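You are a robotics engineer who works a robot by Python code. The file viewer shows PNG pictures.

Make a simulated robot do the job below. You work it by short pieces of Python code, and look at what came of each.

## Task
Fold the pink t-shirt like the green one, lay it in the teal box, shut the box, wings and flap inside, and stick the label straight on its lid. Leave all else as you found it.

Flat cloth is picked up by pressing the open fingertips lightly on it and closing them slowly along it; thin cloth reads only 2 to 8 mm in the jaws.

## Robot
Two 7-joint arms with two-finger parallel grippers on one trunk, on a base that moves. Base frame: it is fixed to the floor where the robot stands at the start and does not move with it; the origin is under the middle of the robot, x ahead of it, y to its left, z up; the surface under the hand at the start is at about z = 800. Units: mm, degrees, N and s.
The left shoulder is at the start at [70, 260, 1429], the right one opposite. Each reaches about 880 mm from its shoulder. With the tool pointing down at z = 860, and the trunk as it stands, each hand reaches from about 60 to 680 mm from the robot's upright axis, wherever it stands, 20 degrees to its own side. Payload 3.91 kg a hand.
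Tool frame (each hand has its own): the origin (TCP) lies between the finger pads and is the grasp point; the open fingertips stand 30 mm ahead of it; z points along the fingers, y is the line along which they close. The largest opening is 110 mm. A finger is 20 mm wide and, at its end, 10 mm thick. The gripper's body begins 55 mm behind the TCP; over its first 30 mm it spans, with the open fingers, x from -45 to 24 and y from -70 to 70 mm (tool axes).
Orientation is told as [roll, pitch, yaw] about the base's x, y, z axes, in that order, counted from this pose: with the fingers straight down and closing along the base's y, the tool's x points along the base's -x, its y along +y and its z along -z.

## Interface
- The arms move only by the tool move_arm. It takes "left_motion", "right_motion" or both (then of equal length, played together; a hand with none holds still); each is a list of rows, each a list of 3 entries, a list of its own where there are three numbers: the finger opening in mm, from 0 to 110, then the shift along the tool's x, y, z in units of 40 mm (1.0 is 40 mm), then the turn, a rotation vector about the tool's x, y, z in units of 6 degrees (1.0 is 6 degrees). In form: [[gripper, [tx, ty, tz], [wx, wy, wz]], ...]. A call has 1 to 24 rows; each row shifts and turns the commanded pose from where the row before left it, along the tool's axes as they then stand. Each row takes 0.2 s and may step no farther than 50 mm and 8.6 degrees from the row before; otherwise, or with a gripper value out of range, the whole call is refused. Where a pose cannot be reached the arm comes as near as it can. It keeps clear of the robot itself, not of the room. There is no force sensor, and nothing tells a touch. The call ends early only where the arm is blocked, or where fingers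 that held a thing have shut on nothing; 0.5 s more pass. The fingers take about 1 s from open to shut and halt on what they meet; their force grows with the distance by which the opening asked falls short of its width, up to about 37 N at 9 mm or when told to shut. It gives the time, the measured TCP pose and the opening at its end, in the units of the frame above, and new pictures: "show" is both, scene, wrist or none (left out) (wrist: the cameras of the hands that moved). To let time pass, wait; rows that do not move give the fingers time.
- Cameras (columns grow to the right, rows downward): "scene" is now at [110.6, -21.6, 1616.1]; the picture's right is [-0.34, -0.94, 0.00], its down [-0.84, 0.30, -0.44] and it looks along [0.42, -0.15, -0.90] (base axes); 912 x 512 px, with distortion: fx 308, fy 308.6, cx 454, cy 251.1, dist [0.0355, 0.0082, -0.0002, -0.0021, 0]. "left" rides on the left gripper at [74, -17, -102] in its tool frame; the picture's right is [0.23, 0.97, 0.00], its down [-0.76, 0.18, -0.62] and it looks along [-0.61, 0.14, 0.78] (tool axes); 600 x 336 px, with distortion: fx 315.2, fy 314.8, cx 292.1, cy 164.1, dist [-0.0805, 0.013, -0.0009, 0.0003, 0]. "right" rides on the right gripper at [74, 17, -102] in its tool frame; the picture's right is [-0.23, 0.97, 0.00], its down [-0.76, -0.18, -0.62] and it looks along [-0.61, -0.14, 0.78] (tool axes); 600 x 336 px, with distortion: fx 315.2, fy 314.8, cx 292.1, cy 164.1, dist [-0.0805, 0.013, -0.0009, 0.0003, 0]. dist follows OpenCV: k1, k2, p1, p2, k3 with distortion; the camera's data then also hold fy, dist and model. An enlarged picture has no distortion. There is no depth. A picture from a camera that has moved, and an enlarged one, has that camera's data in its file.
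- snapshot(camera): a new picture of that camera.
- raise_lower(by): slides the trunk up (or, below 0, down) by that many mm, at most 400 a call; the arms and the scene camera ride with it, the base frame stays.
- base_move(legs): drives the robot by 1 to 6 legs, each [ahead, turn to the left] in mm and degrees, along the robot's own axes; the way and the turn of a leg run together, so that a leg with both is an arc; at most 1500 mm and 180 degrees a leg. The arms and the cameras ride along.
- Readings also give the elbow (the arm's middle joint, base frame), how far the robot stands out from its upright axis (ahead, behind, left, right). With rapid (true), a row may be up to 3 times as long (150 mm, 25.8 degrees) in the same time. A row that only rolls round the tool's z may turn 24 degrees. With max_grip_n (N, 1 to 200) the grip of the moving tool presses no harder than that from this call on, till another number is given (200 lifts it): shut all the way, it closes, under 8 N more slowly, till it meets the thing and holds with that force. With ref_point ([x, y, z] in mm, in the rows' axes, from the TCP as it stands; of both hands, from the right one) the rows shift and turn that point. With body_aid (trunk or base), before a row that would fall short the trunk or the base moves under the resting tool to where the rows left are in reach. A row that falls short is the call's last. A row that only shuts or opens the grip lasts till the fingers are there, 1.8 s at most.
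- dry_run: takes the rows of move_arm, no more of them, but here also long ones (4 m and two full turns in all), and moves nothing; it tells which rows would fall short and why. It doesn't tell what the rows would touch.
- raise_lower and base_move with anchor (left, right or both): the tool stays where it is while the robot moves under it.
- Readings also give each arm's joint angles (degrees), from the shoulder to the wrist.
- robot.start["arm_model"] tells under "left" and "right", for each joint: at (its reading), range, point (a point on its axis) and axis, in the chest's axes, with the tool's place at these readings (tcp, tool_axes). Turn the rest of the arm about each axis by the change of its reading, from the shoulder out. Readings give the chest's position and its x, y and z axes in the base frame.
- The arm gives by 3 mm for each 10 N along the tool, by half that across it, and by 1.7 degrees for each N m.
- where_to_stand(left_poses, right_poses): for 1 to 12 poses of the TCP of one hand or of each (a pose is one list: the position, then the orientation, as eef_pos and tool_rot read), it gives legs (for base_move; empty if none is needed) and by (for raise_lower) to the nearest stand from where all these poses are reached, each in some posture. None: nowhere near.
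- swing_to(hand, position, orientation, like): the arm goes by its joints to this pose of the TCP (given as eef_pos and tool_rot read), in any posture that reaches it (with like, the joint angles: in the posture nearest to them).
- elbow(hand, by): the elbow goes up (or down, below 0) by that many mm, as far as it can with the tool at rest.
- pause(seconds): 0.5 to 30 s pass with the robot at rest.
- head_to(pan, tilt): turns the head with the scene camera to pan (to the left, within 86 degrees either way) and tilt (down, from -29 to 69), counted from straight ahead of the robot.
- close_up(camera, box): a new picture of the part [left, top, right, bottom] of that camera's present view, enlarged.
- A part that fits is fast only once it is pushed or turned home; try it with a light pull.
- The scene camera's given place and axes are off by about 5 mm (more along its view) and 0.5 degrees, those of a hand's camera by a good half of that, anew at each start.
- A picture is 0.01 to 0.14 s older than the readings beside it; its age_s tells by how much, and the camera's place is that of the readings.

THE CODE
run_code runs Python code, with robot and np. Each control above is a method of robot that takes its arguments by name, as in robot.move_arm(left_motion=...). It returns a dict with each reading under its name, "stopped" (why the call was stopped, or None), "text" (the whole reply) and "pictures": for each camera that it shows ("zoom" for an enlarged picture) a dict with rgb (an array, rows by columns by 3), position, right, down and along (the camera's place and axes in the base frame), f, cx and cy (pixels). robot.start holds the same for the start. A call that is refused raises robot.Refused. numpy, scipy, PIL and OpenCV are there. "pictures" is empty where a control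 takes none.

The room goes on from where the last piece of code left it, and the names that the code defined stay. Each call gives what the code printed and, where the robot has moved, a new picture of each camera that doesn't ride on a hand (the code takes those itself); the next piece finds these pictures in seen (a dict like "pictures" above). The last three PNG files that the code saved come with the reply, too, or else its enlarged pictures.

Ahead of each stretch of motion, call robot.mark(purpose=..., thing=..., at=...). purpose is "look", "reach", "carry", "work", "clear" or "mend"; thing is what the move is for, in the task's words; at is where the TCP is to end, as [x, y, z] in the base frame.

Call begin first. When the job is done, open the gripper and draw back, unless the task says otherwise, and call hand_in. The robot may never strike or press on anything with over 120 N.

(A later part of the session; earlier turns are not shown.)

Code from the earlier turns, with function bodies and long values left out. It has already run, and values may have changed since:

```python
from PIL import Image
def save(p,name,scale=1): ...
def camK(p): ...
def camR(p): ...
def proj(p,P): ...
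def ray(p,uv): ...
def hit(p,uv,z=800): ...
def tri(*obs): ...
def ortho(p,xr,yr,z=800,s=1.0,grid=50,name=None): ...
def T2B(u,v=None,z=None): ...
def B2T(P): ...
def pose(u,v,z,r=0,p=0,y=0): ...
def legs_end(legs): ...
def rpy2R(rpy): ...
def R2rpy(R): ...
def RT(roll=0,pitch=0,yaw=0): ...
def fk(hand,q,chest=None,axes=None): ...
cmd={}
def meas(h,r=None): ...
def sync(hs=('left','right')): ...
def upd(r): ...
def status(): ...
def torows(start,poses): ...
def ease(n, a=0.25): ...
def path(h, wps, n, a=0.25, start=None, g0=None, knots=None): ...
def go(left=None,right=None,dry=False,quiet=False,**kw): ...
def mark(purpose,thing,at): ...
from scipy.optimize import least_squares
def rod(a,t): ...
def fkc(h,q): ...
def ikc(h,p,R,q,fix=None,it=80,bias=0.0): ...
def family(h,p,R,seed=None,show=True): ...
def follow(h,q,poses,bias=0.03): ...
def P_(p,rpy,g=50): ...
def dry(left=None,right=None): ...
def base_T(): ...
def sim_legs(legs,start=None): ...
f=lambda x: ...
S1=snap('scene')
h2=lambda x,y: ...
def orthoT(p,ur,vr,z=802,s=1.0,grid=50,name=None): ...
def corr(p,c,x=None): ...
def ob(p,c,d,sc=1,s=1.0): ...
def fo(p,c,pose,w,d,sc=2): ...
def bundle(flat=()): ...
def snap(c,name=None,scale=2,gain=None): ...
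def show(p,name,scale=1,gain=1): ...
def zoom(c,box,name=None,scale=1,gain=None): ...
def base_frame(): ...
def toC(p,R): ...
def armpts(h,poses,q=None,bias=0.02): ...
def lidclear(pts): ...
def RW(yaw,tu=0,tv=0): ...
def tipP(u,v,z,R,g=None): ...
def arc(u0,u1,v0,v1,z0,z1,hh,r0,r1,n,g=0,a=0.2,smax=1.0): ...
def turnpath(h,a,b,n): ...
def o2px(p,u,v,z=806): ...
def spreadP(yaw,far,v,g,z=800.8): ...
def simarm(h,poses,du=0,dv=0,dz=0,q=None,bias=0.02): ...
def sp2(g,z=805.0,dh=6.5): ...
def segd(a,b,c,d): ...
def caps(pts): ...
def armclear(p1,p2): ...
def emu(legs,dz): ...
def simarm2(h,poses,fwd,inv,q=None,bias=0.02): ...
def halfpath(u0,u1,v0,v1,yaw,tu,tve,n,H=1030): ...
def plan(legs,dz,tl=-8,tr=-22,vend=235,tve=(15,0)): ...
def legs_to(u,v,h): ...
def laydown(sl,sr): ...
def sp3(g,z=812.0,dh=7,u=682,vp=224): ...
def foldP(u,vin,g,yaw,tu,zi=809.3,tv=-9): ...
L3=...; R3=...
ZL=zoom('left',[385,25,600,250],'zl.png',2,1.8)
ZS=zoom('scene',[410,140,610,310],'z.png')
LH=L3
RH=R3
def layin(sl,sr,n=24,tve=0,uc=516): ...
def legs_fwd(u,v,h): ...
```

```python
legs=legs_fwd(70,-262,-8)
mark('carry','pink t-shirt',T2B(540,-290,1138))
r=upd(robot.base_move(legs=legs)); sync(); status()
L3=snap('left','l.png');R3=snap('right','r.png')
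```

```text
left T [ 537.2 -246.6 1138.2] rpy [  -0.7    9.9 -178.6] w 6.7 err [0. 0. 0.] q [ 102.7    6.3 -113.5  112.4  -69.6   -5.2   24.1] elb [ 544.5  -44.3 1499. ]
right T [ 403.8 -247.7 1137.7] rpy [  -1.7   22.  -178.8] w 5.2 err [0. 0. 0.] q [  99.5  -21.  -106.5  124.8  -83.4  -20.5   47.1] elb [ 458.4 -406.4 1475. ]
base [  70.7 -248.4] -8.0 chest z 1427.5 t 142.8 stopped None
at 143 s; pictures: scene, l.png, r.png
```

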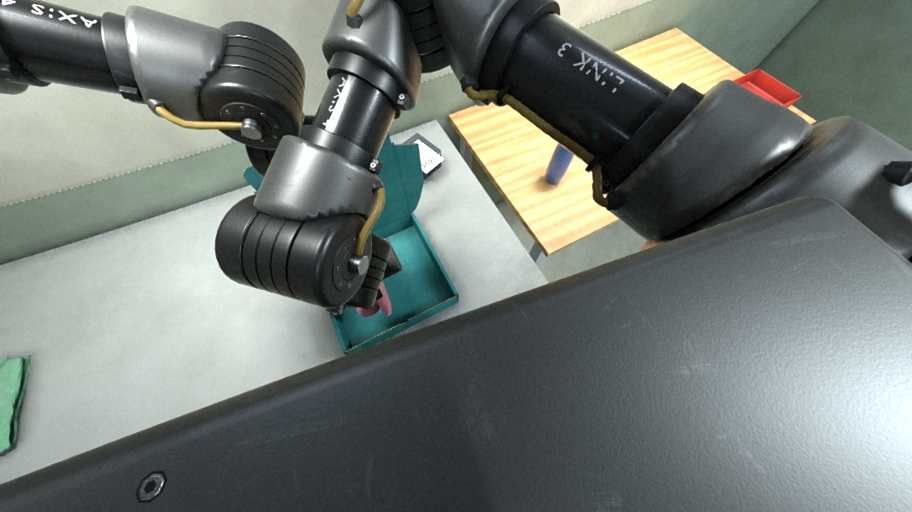

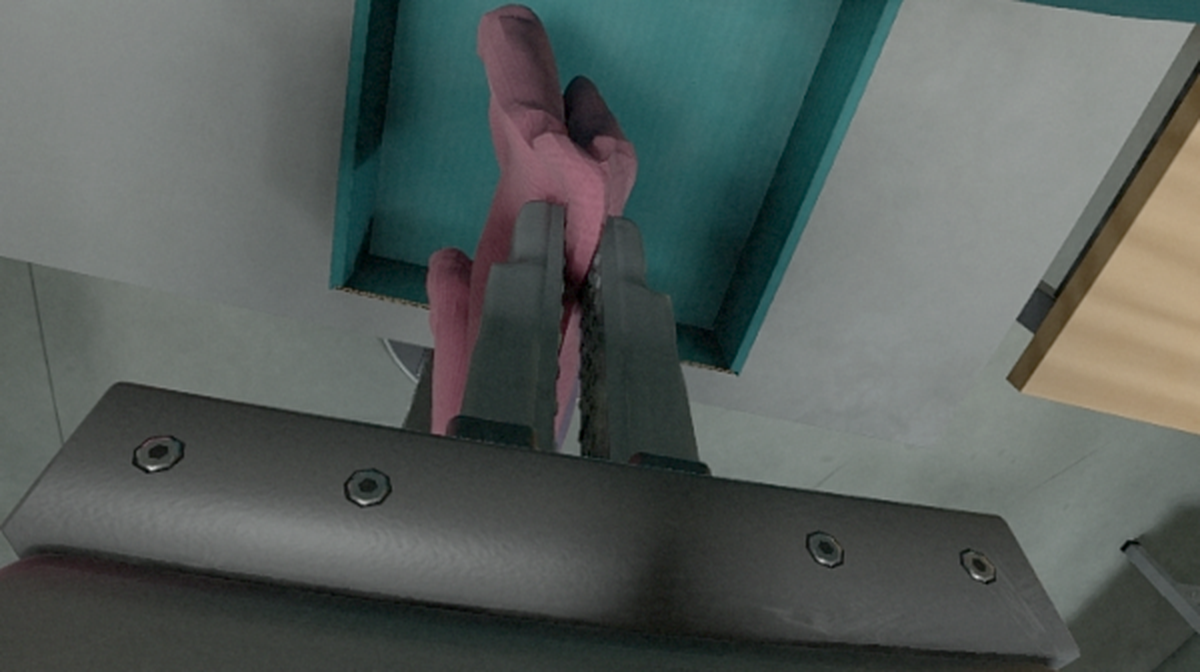

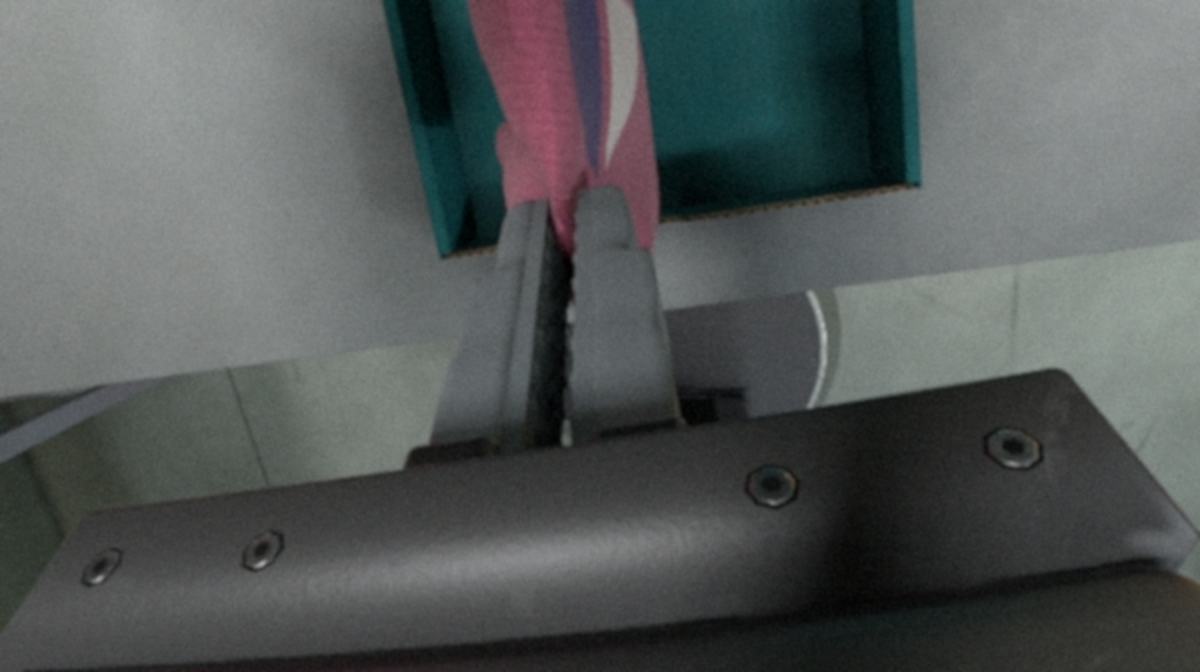

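```python
for n,p,uv in [('FL',L3,(331,289)),('FR',L3,(738,374)),('FL',R3,(440,258)),('FR',R3,(921,186))]: print(n,B2T(hit(p,h2(*uv),859)))
def layin(sl,sr,tve=-6,uc=512):
    def mk(h,u,yaw,tu,st,tvE):
        A=path(h,[tipP(u-5,-350,1090,RW(yaw,tu,0),0),tipP(u,-386,1018,RW(yaw,tu,0),0)],9,start=st,g0=0,a=.25)
        return A+path(h,[tipP(u,-352,982,RW(yaw,tu,0),0),tipP(u,-280,913,RW(yaw,tu,tvE/2),0),tipP(u,-190,826,RW(yaw,tu,tvE),0)],15,start=A[-1][:2],g0=0,a=.2)
    return mk('left',uc+64,-180,-14,sl,8),mk('right',uc-62,180,-24,sr,tve)
Lp,Rp=layin(cmd['left'],cmd['right'])
d=go(Lp,Rp,dry=True); ol=armpts('left',Lp);orr=armpts('right',Rp); print([armclear(a[2],b[2]) for a,b in zip(ol,orr)],min(lidclear(p) for q,e,p in ol))
```

```text
FL [ 377.2 -116.8  859. ]
FR [ 378.5 -418.3  859. ]
FL [ 381.8 -117.9  859. ]
FR [ 378.7 -421.5  859. ]
DRY {'left': (np.float64(27.7), np.float64(1.0)), 'right': (np.float64(27.6), np.float64(0.7))} every row is in reach
[31, 28, 25, 21, 17, 14, 11, 9, 9, 10, 13, 16, 22, 29, 36, 41, 40, 40, 41, 43, 46, 47, 47, 47] 57
at 145 s; pictures: scene
```

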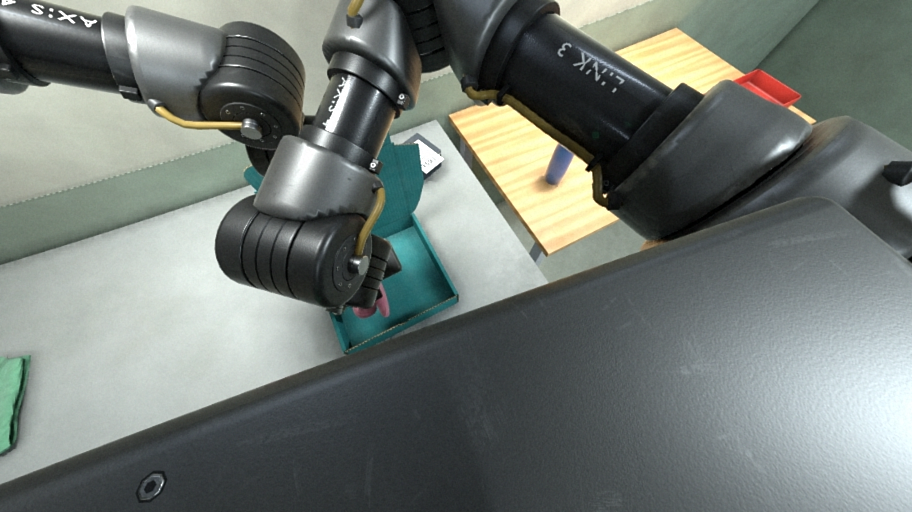

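```python
mark('carry','pink t-shirt',Lp[-1][0]); go(Lp,Rp)
L3=snap('left','l.png');R3=snap('right','r.png')
```

```text
left T [ 568.7 -186.1  858.7] rpy [   7.8   14.  -179.9] w 6.7 err [-0.1 -0.2  0.6] q [  68.5   16.4 -125.7   85.   -34.4  -28.5  -18.8] elb [ 519.7   28.3 1275. ]
right T [ 438.1 -192.3  858.2] rpy [ -5.8  24.  179.9] w 5.2 err [0.2 0.8 0.3] q [  52.3  -12.9 -115.9   75.6  -49.2  -53.5  -20.2] elb [ 390.4 -448.7 1195. ]
base [  70.7 -248.4] -8.1 chest z 1427.8 t 149.8 stopped None
at 150 s; pictures: scene, l.png, r.png
```

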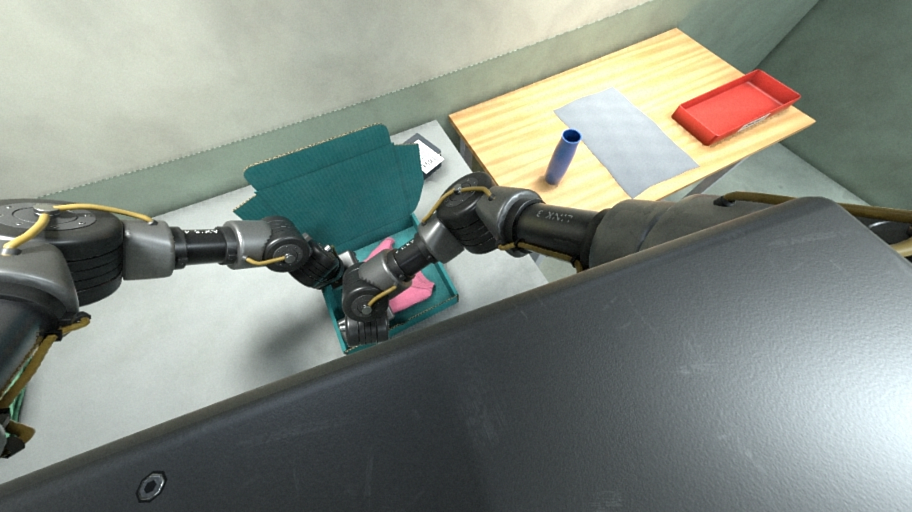

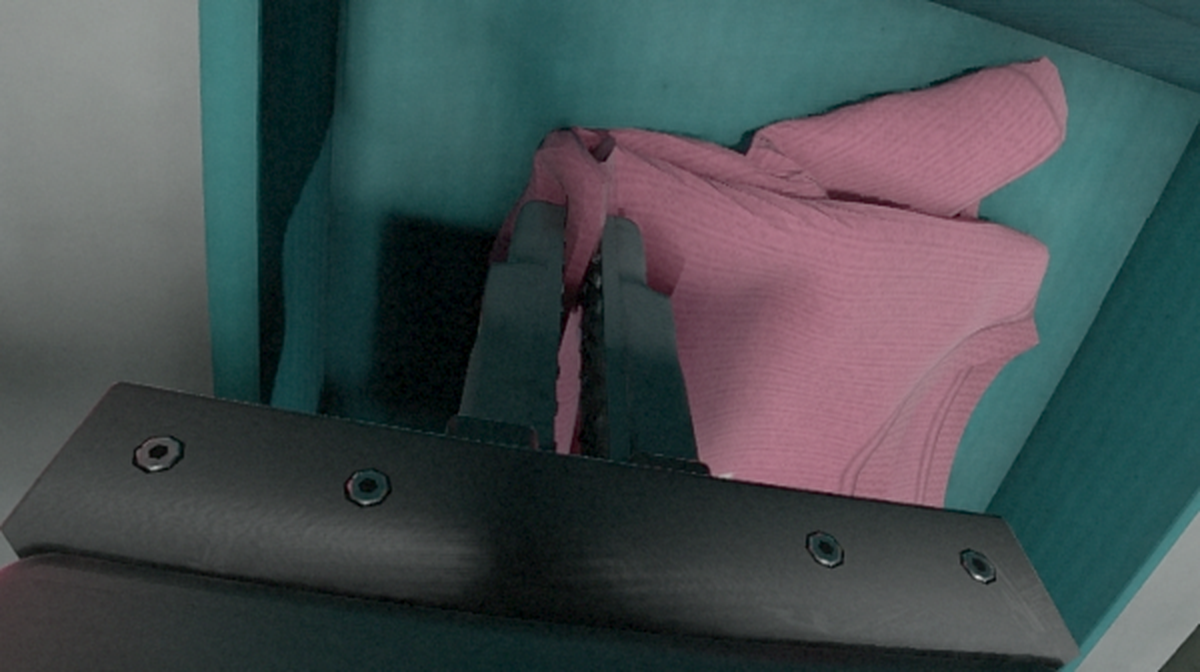

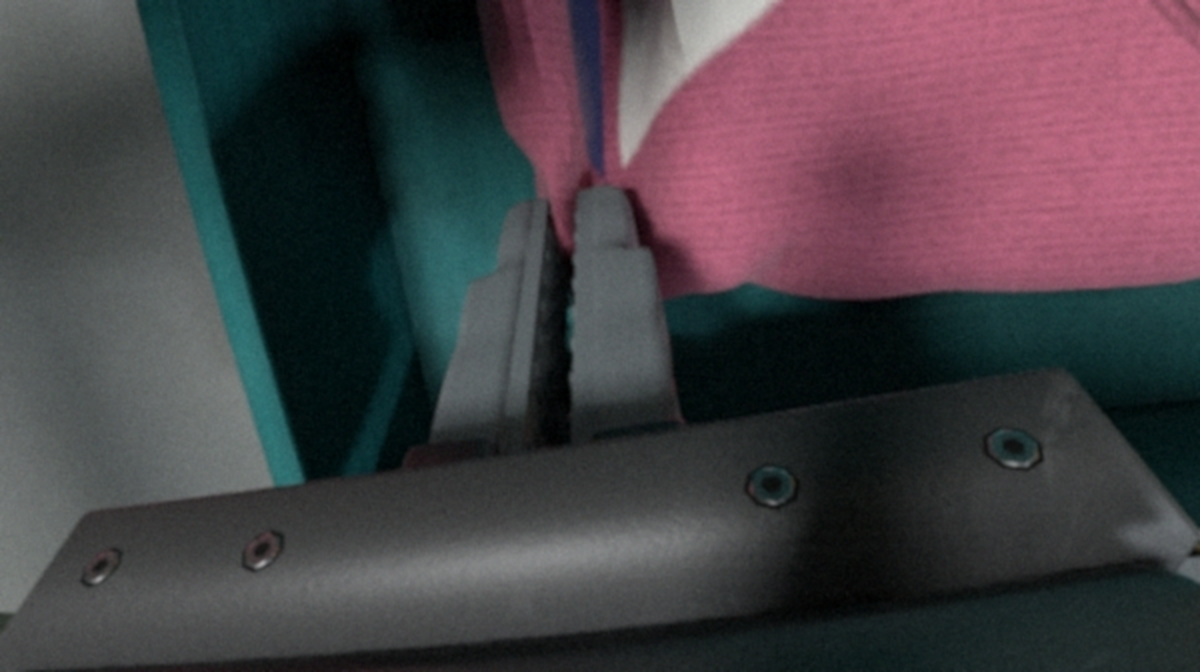

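```python
ZC=zoom('scene',[310,200,480,360],'z.png')
Image.fromarray(np.hstack([(255*(orthoT(L3,(370,670),(-430,-120),812,2,20)/255.)**.6).astype(np.uint8),orthoT(ZC,(370,670),(-430,-120),812,2,20)])).save('o.png')
Z5=zoom('left',[250,10,560,180],'zl.png',2,2)
```

```text
at 150 s; pictures: z.png, o.png, zl.png
```

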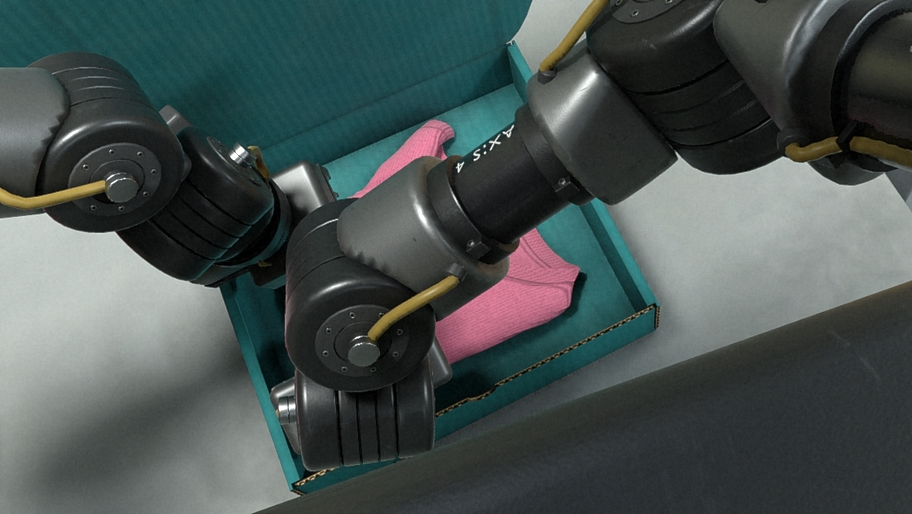

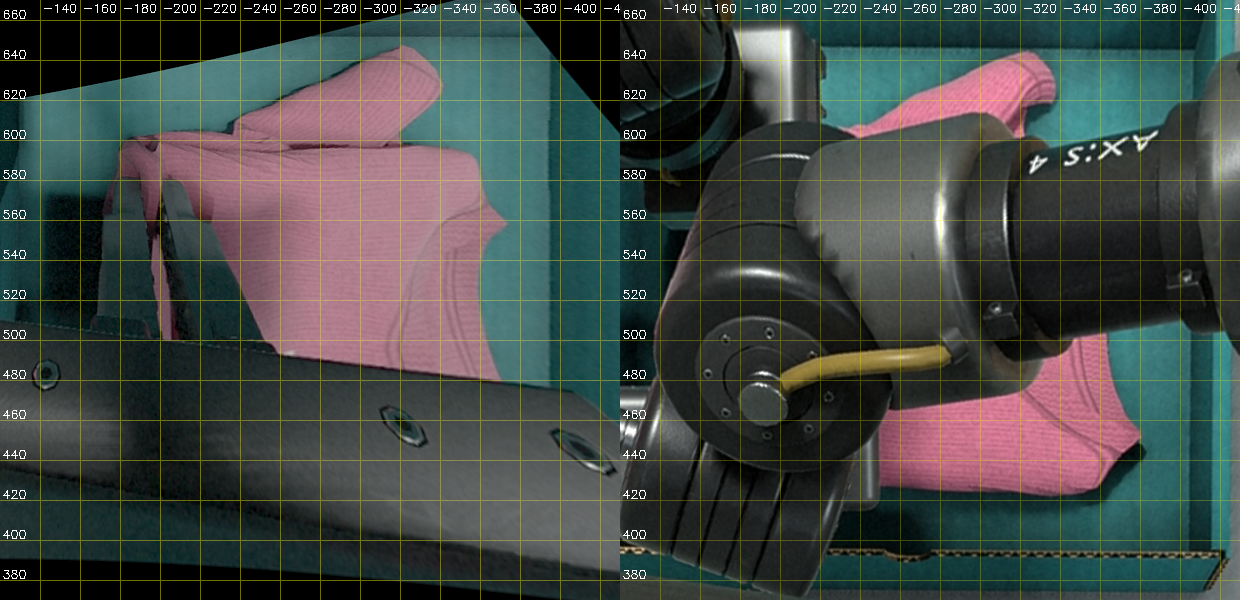

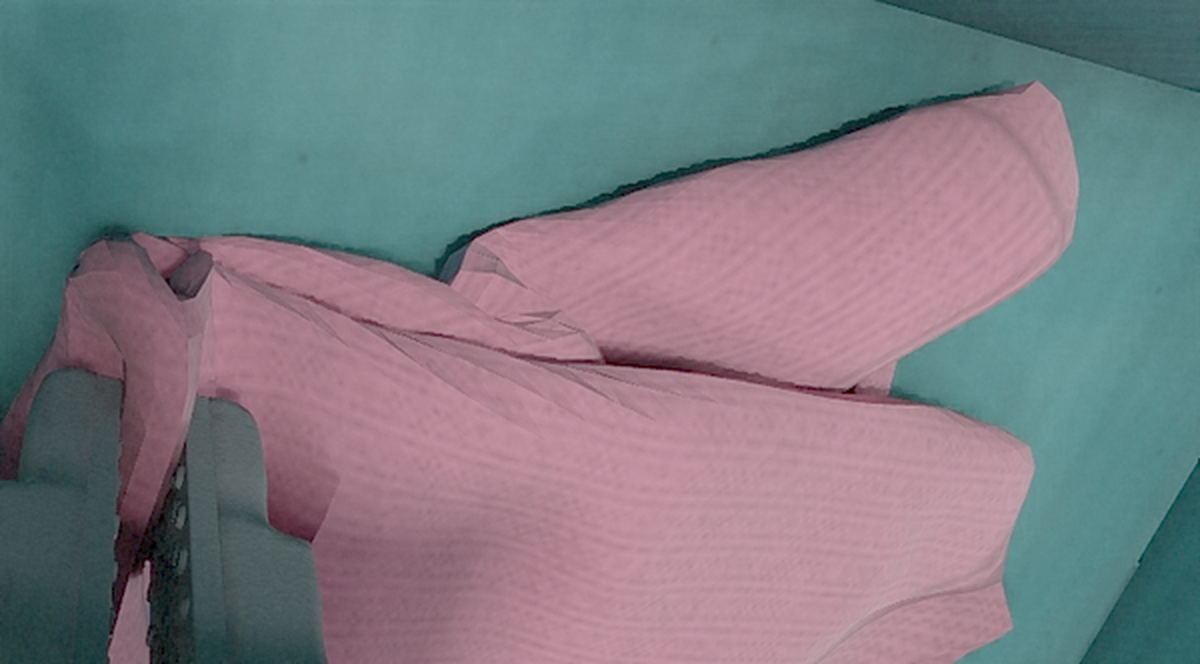

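```python
for n,p,uv in [('hem far',LH,(497,8)),('chest far',LH,(557,73)),('hem near?',LH,(437,253)),('hem near',RH,(497,125)),('chest near',RH,(645,243)),('near2',RH,(505,200))]:
    print(n,[B2T(hit(p,h2(*uv),z))[:2] for z in(915,935,960)])
show(LH,'a.png',2,1.8)
im=Image.fromarray((255*(RH['rgb'][0:170,200:400]/255.)**.7).astype(np.uint8)).resize((1000,850),Image.LANCZOS); im.save('b.png')
```

```text
hem far [array([655.8, 176.4]), array([656.6, 174.6]), array([657.6, 172.4])]
chest far [array([630.3, 143.2]), array([632.6, 143.4]), array([635.4, 143.6])]
hem near? [array([522.9, 197.4]), array([531.5, 194.4]), array([542.2, 190.6])]
hem near [array([529. , 199.4]), array([527.5, 194.8]), array([525.5, 189. ])]
chest near [array([448. , 139.4]), array([451.2, 138.3]), array([455.2, 136.9])]
near2 [array([490.2, 207.1]), array([490.9, 202. ]), array([491.8, 195.7])]
at 150 s; pictures: a.png, b.png
```

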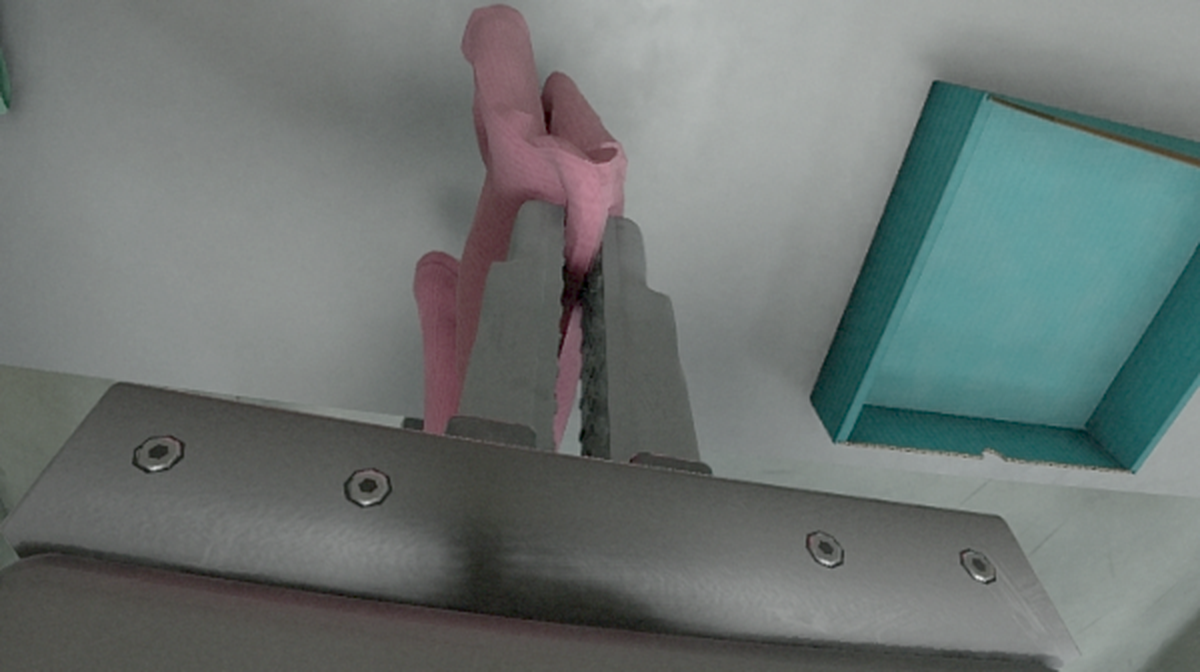

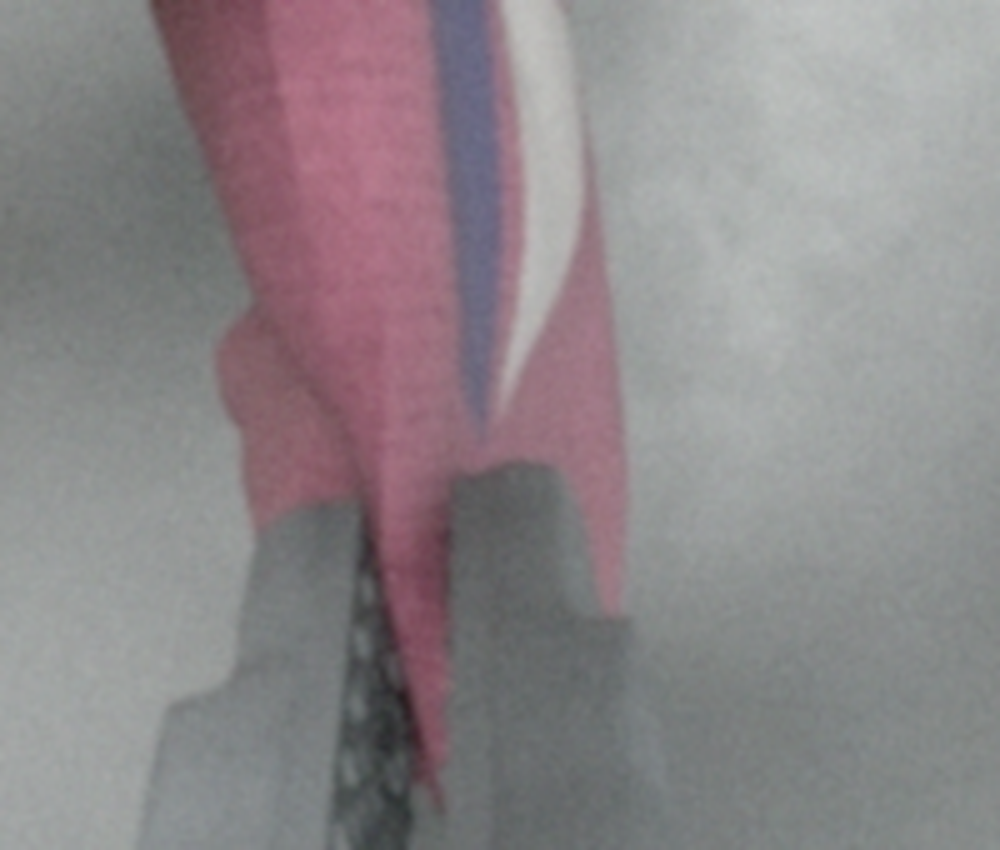

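```python
RR=RW(180,-24,-6)
Rp=path('right',[tipP(450,-184,824,RR,24),tipP(450,-178,845,RR,26),tipP(470,-205,885,RW(180,-26,-3),20),tipP(560,-330,875,RW(180,-30,-3),5),tipP(636,-320,835,RW(180,-31,-2),0)],22,knots=[.2,.32,.45,.78,1],a=.1)
Lp=path('left',[tipP(576,-188,826,RW(-180,-14,20),0)],8)
d=go(Lp,Rp,dry=True); ol=armpts('left',Lp+[Lp[-1]]*14);orr=armpts('right',Rp); print([armclear(a[2],b[2]) for a,b in zip(ol,orr)],min(lidclear(p) for q,e,p in orr),min(lidclear(p) for q,e,p in ol))
def toolpts(P):
    p,R=P[:2]; g=(P[2] if len(P)>2 and P[2] else 0)
    d={'body':[(x,y,z) for x in(-24,24) for y in(-68,68) for z in(-55,-95)],'motor':[(-45,y,z) for y in(-22,22) for z in(-55,-100)],'cam':[(x,y,z) for x in(58,92) for y in(-34,34) for z in(-88,-122)]}
    return {k:B2T(np.array(v)@R.T+p) for k,v in d.items()}
for k,v in toolpts(Rp[-1]).items(): print(k,v.min(0),v.max(0))
for k,v in toolpts(Lp[-1]).items(): print('L',k,v.min(0),v.max(0))
```

```text
DRY {'left': (np.float64(1.2), np.float64(1.8)), 'right': (np.float64(28.1), np.float64(1.4))} every row is in reach
[48, 49, 49, 50, 51, 50, 50, 48, 45, 44, 46, 54, 67, 80, 92, 99, 97, 93, 88, 84, 80, 79] 39 60
body [ 549.9 -392.3  898.7] [ 614.  -255.   961.8]
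motor [ 530.1 -346.5  889.3] [ 554.1 -301.   929.2]
cam [ 606.9 -359.3  970.3] [ 654.7 -290.1 1018.9]
L body [ 518.7 -222.8  879.5] [585.6 -81.3 972.8]
L motor [ 501.  -179.6  889.7] [ 514.8 -122.9  945.4]
L cam [ 594.9 -179.6  940.7] [ 641.3 -104.1 1002.5]
at 150 s; pictures: scene
```

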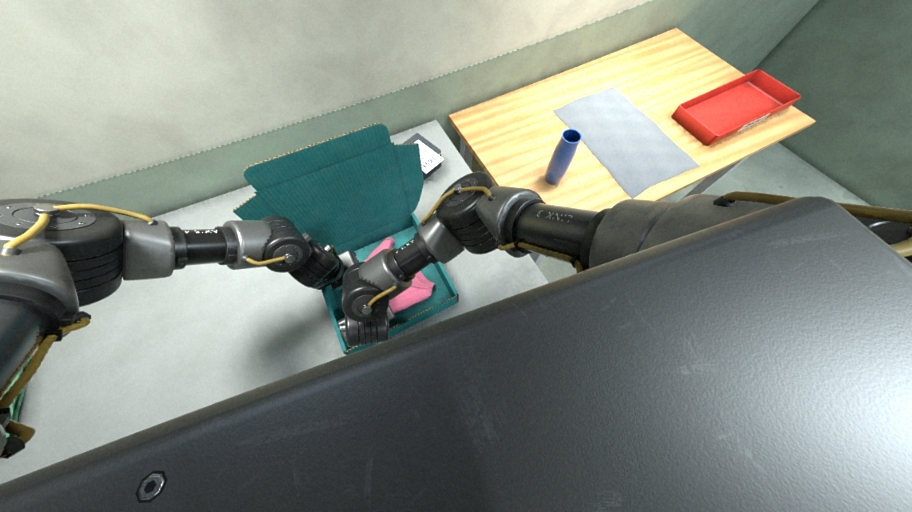

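```python
Rp=path('right',[tipP(450,-184,824,RR,24),tipP(450,-178,845,RR,26),tipP(470,-205,885,RW(180,-26,-3),20),tipP(560,-330,875,RW(180,-32,-3),5),tipP(636,-320,835,RW(180,-34,0),0)],22,knots=[.2,.32,.45,.78,1],a=.1)
d=go(Lp,Rp,dry=True)
if 'every row' in d['text']:
    mark('mend','pink t-shirt',Rp[-1][0]); go(Lp,Rp)
    L3=snap('left','l.png');R3=snap('right','r.png')
    Image.fromarray(np.hstack([(255*(orthoT(L3,(370,670),(-430,-120),812,2,20)/255.)**.6).astype(np.uint8),orthoT(R3,(370,670),(-430,-120),812,2,20)])).save('o.png')
```

```text
DRY {'left': (np.float64(1.2), np.float64(1.8)), 'right': (np.float64(28.1), np.float64(1.4))} every row is in reach
left T [ 568.9 -177.4  857.5] rpy [  20.1   13.9 -179.8] w 6.7 err [-0.3  0.4 -0.3] q [  65.8   25.  -125.4   87.1  -17.2  -23.1  -32.8] elb [ 505.1   85.5 1266. ]
right T [ 619.6 -319.7  866.3] rpy [ -0.3  34.1 179.7] w 0.0 err [0.4 0.3 0.8] q [  62.    -3.6 -120.3   62.9  -31.8  -41.8  -38.4] elb [ 427.4 -515.7 1238. ]
base [  70.7 -248.4] -8.1 chest z 1427.9 t 154.8 stopped None
at 155 s; pictures: scene, l.png, r.png, o.png
```

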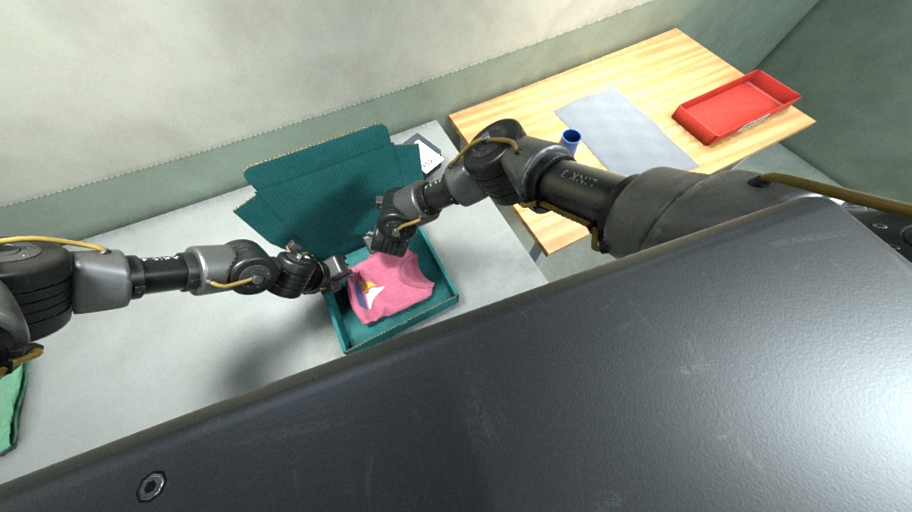

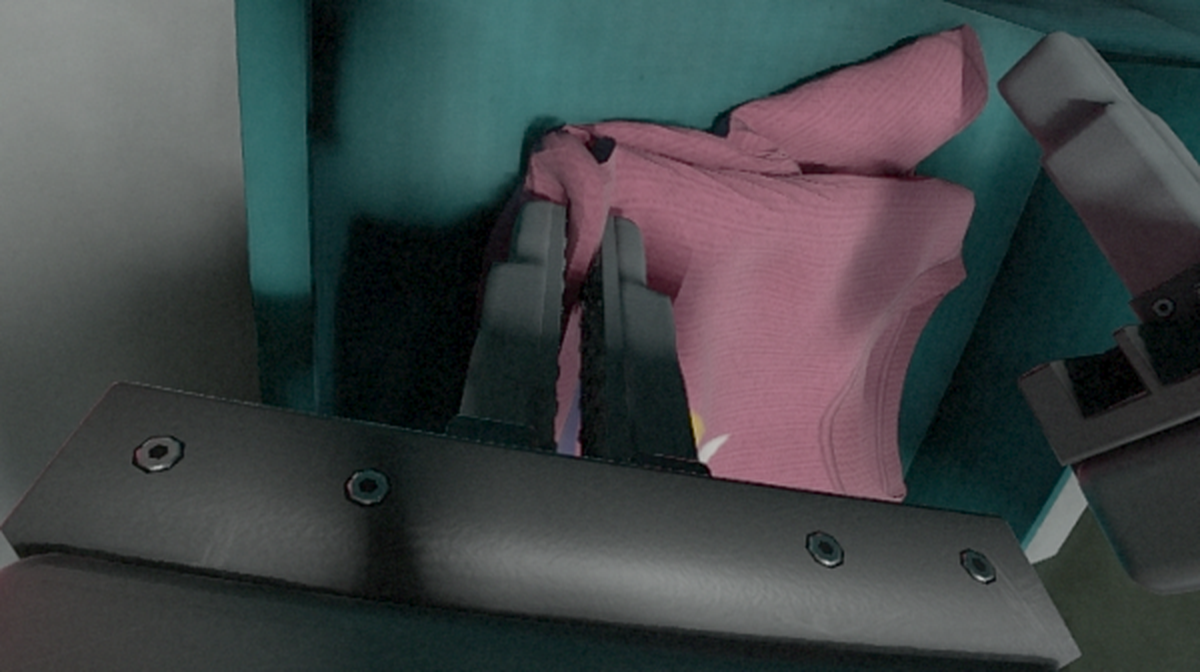

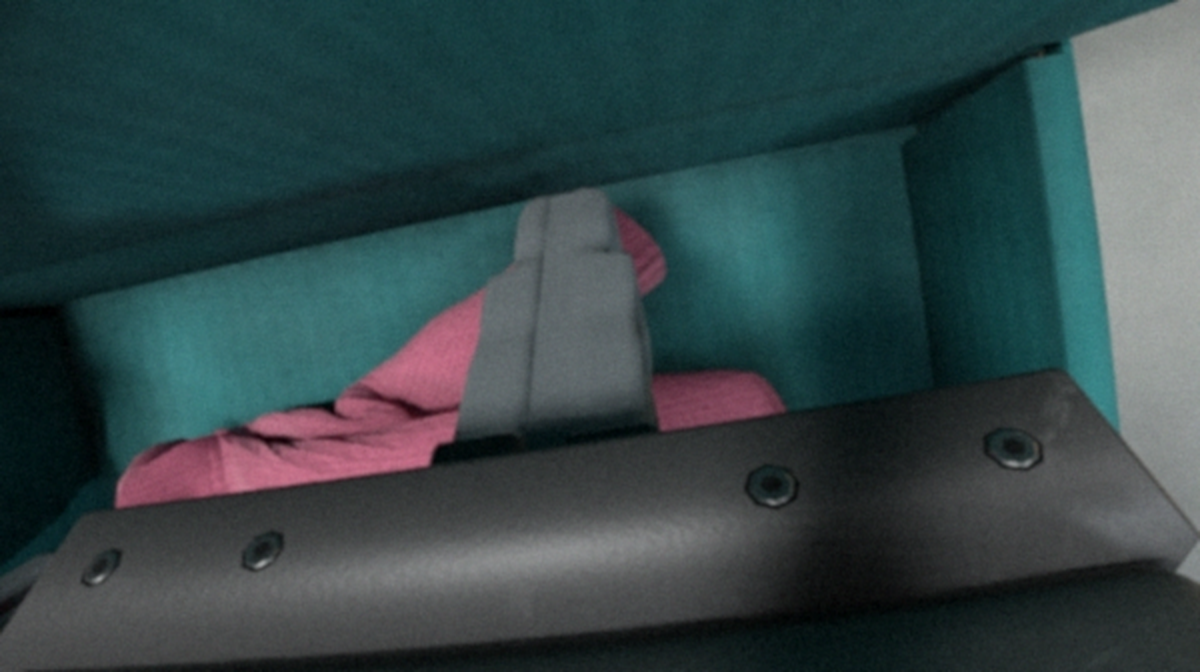

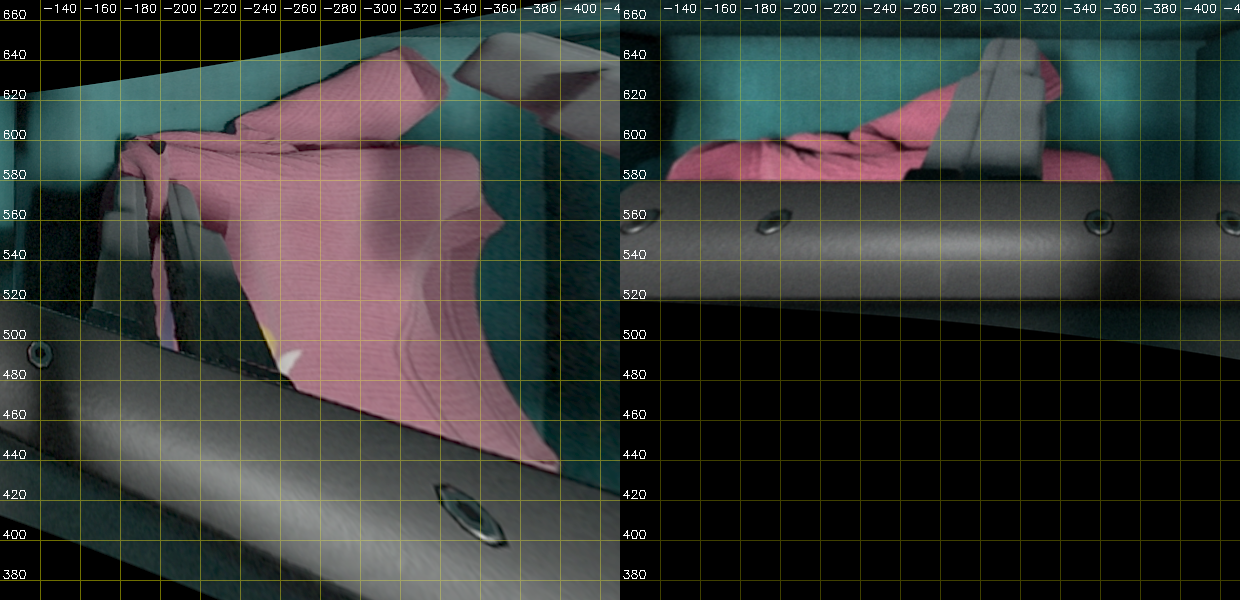

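```python
RR=RW(180,-34,0)
Rp=path('right',[tipP(637,-324,806.0,RR,0)],5)
Rp+=[Rp[-1]]+path('right',[tipP(627,-348,806,RR,0),tipP(611,-364,806,RW(180,-30,3),0)],10,start=Rp[-1][:2],g0=0)
d=go(None,Rp,dry=True)
for k,v in toolpts(Rp[-1]).items(): print(k,v.min(0),v.max(0))
if 'every row' in d['text']:
    mark('mend','pink t-shirt',Rp[-1][0]); go(None,Rp)
    L3=snap('left','l.png');R3=snap('right','r.png'); ZC=zoom('scene',[310,200,480,360],'z.png')
```

```text
DRY {'right': (np.float64(7.1), np.float64(1.2))} every row is in reach
body [ 526.  -427.5  869.7] [ 591.1 -289.6  934.5]
motor [ 506.5 -381.5  861.3] [ 530.2 -335.2  902.2]
cam [ 584.4 -391.8  940.8] [ 632.6 -322.1  990.3]
left T [ 568.8 -177.5  857.5] rpy [  20.1   13.9 -179.8] w 6.7 err [-0.4  0.3 -0.3] q [  65.8   25.  -125.4   87.1  -17.2  -23.1  -32.8] elb [ 505.1   85.5 1266. ]
right T [ 596.4 -362.   837.8] rpy [  3.   30.3 180. ] w 0.0 err [0.4 0.5 0.6] q [  60.    -0.2 -120.9   63.7  -33.5  -41.4  -38.6] elb [ 418.6 -537.9 1225. ]
base [  70.7 -248.4] -8.1 chest z 1427.8 t 158.3 stopped None
at 158 s; pictures: scene, l.png, r.png, z.png
```

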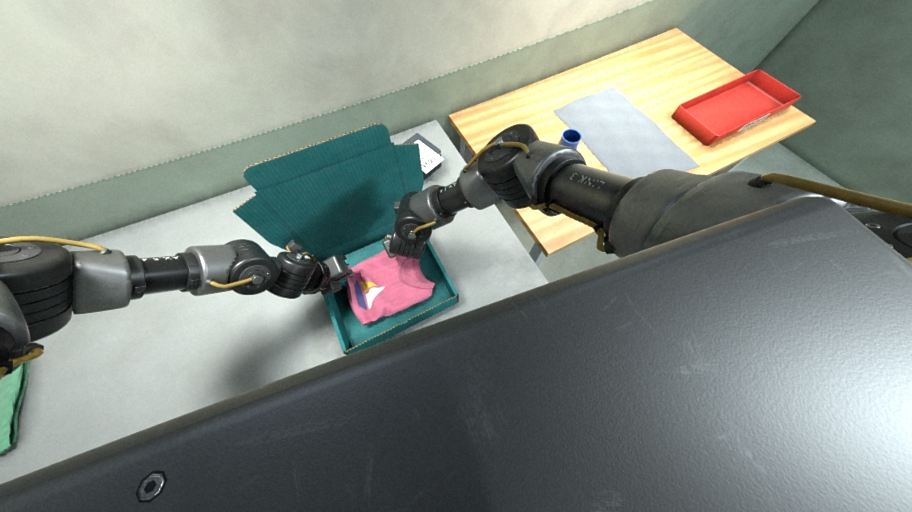

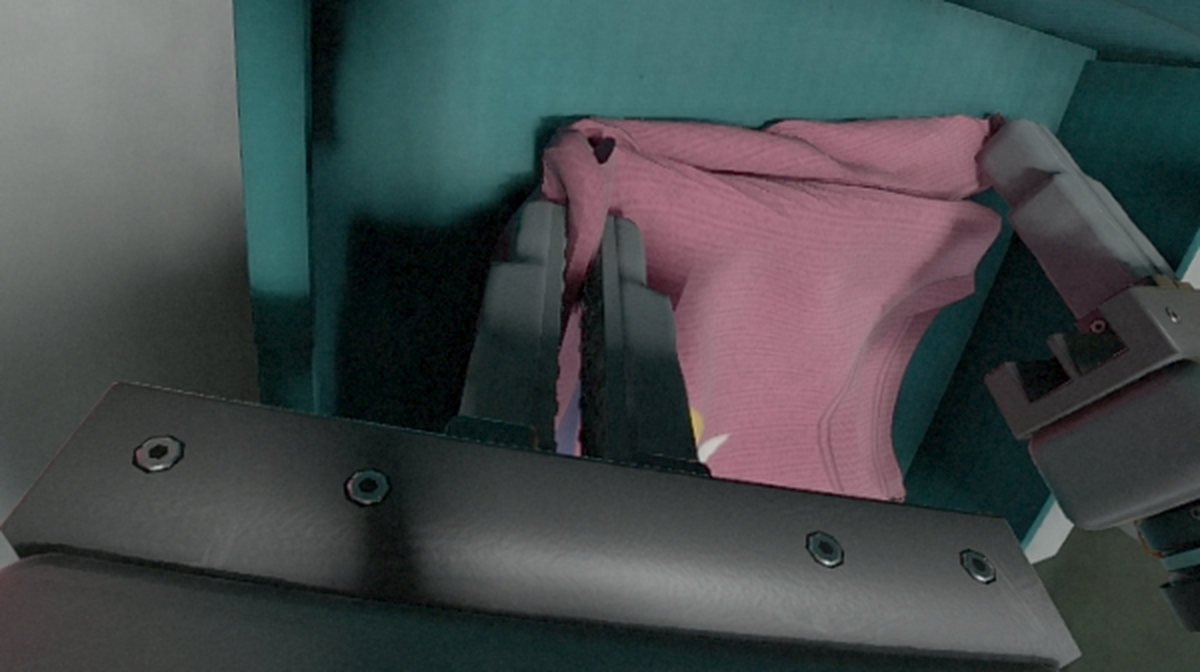

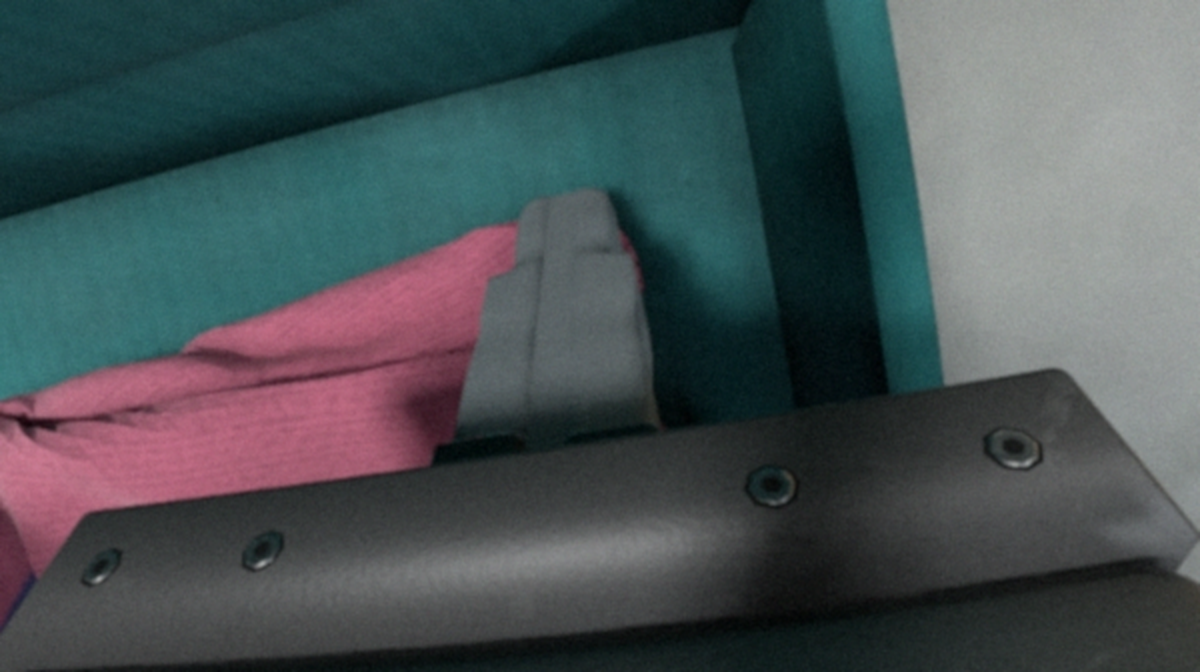

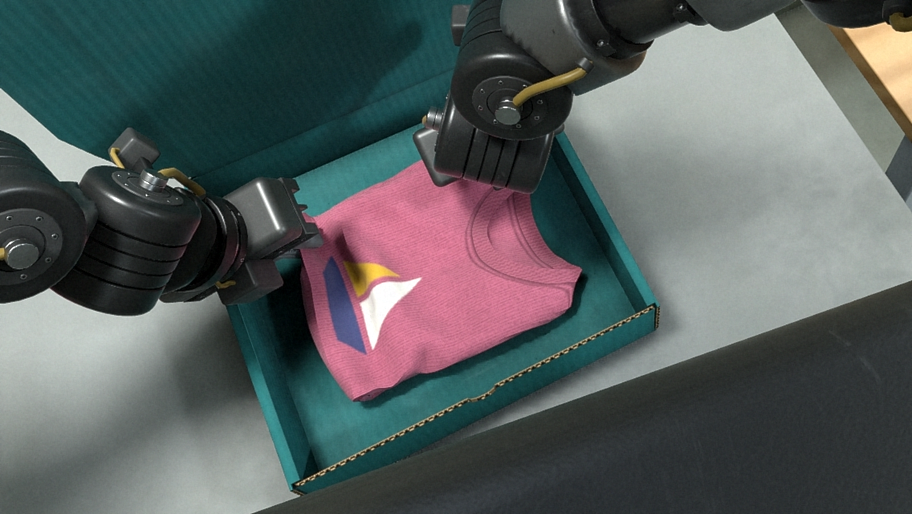

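```python
Rp=path('right',[tipP(606,-377,805.7,RW(180,-28,5),0),tipP(596,-381,805.7,RW(180,-26,6),0)],6)
for k,v in toolpts(Rp[-1]).items(): print(k,v.min(0),v.max(0))
go(None,Rp)
L3=snap('left','l.png');R3=snap('right'); ZC=zoom('scene',[310,200,480,360])
Image.fromarray(np.hstack([(255*(orthoT(L3,(370,670),(-430,-120),814,2,20)/255.)**.6).astype(np.uint8),orthoT(ZC,(370,670),(-430,-120),820,2,20)])).save('o.png')
```

```text
body [ 516.8 -439.7  869.7] [ 583.6 -300.3  939.3]
motor [ 497.9 -394.   864.8] [ 519.5 -345.5  909.2]
cam [ 580.3 -402.5  938.4] [ 628.8 -331.3  990. ]
left T [ 568.8 -177.6  857.5] rpy [  20.1   13.9 -179.8] w 6.7 err [-0.4  0.2 -0.3] q [  65.8   25.  -125.4   87.1  -17.2  -23.1  -32.8] elb [ 505.1   85.5 1266. ]
right T [ 582.9 -378.1  838. ] rpy [   5.8   26.3 -179.8] w 0.0 err [ 0.  -0.3  0.5] q [  60.5    0.4 -119.5   64.9  -40.7  -40.4  -35.3] elb [ 420.3 -541.6 1228. ]
base [  70.7 -248.4] -8.1 chest z 1427.8 t 159.7 stopped None
at 160 s; pictures: scene, l.png, o.png
```

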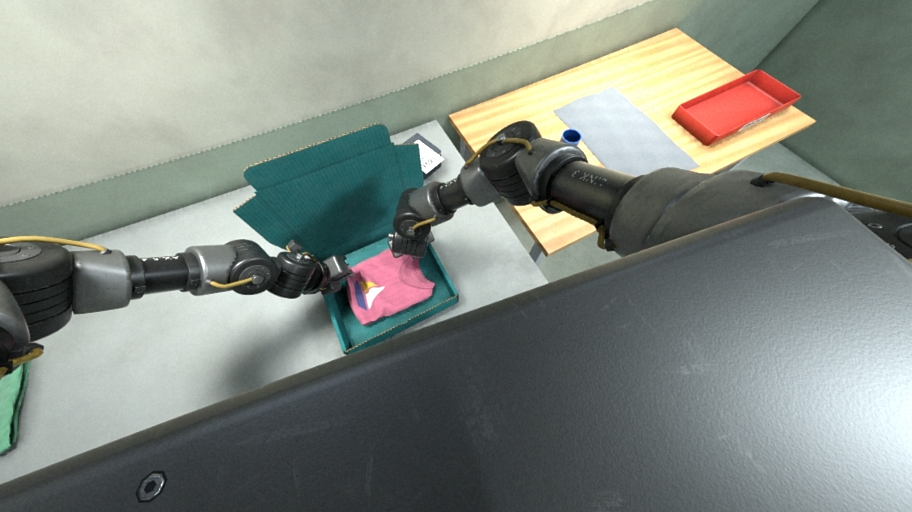

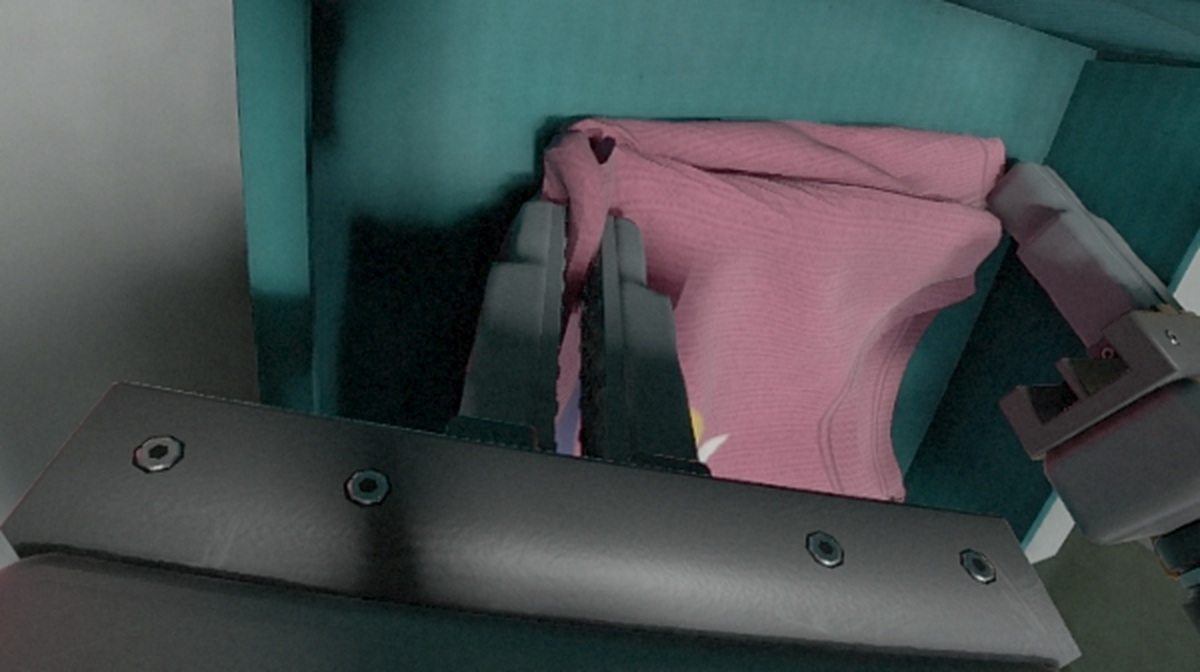

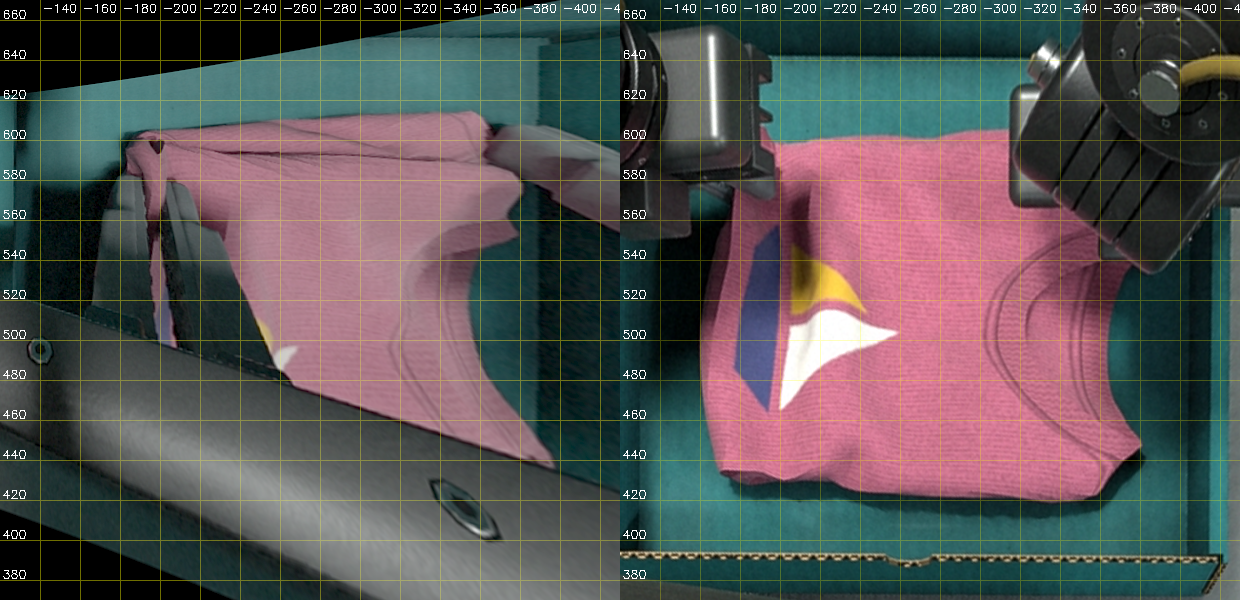

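```python
RL=RW(-180,-14,20)
Lp=path('left',[tipP(576,-181,822,RL,26),tipP(574,-176,845,RL,28),tipP(570,-165,895,RW(-178,-14,15),28),tipP(555,-90,980,RW(-165,-12,12),28)],15,knots=[.25,.42,.62,1],a=.15)
Rp=path('right',[tipP(596,-383,840,RW(180,-26,5),0),tipP(585,-385,900,RW(178,-24,0),10),tipP(555,-455,980,RW(165,-14,-12),28)],15,knots=[.3,.6,1],a=.15)
d=go(Lp,Rp,dry=True); print(max(toolpts(P)['cam'][:,0].max() for P in Lp+Rp))
if 'every row' in d['text']:
    mark('clear','pink t-shirt',Lp[-1][0]); go(Lp,Rp)
    L3=snap('left','l.png');R3=snap('right','r.png'); ZC=zoom('scene',[315,215,465,355],'z.png')
```

```text
DRY {'left': (np.float64(24.2), np.float64(2.7)), 'right': (np.float64(24.9), np.float64(3.9))} every row is in reach
641.2552383332342
left T [ 548.6  -83.1 1015.1] rpy [  14.7    8.7 -165.2] w 27.8 err [-0.3  0.6 -0.1] q [  85.5   41.4 -121.5  117.7  -44.5  -27.5   -1.8] elb [ 503.3  180.  1387. ]
right T [ 547.9 -461.2 1016. ] rpy [-15.2  10.6 165.1] w 27.0 err [-0.   0.   0.6] q [  75.8   30.  -101.9  103.5  -55.7  -22.8  -18.5] elb [ 402.8 -727.7 1337. ]
base [  70.7 -248.4] -8.1 chest z 1426.9 t 163.2 stopped None
at 163 s; pictures: scene, l.png, r.png, z.png
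```

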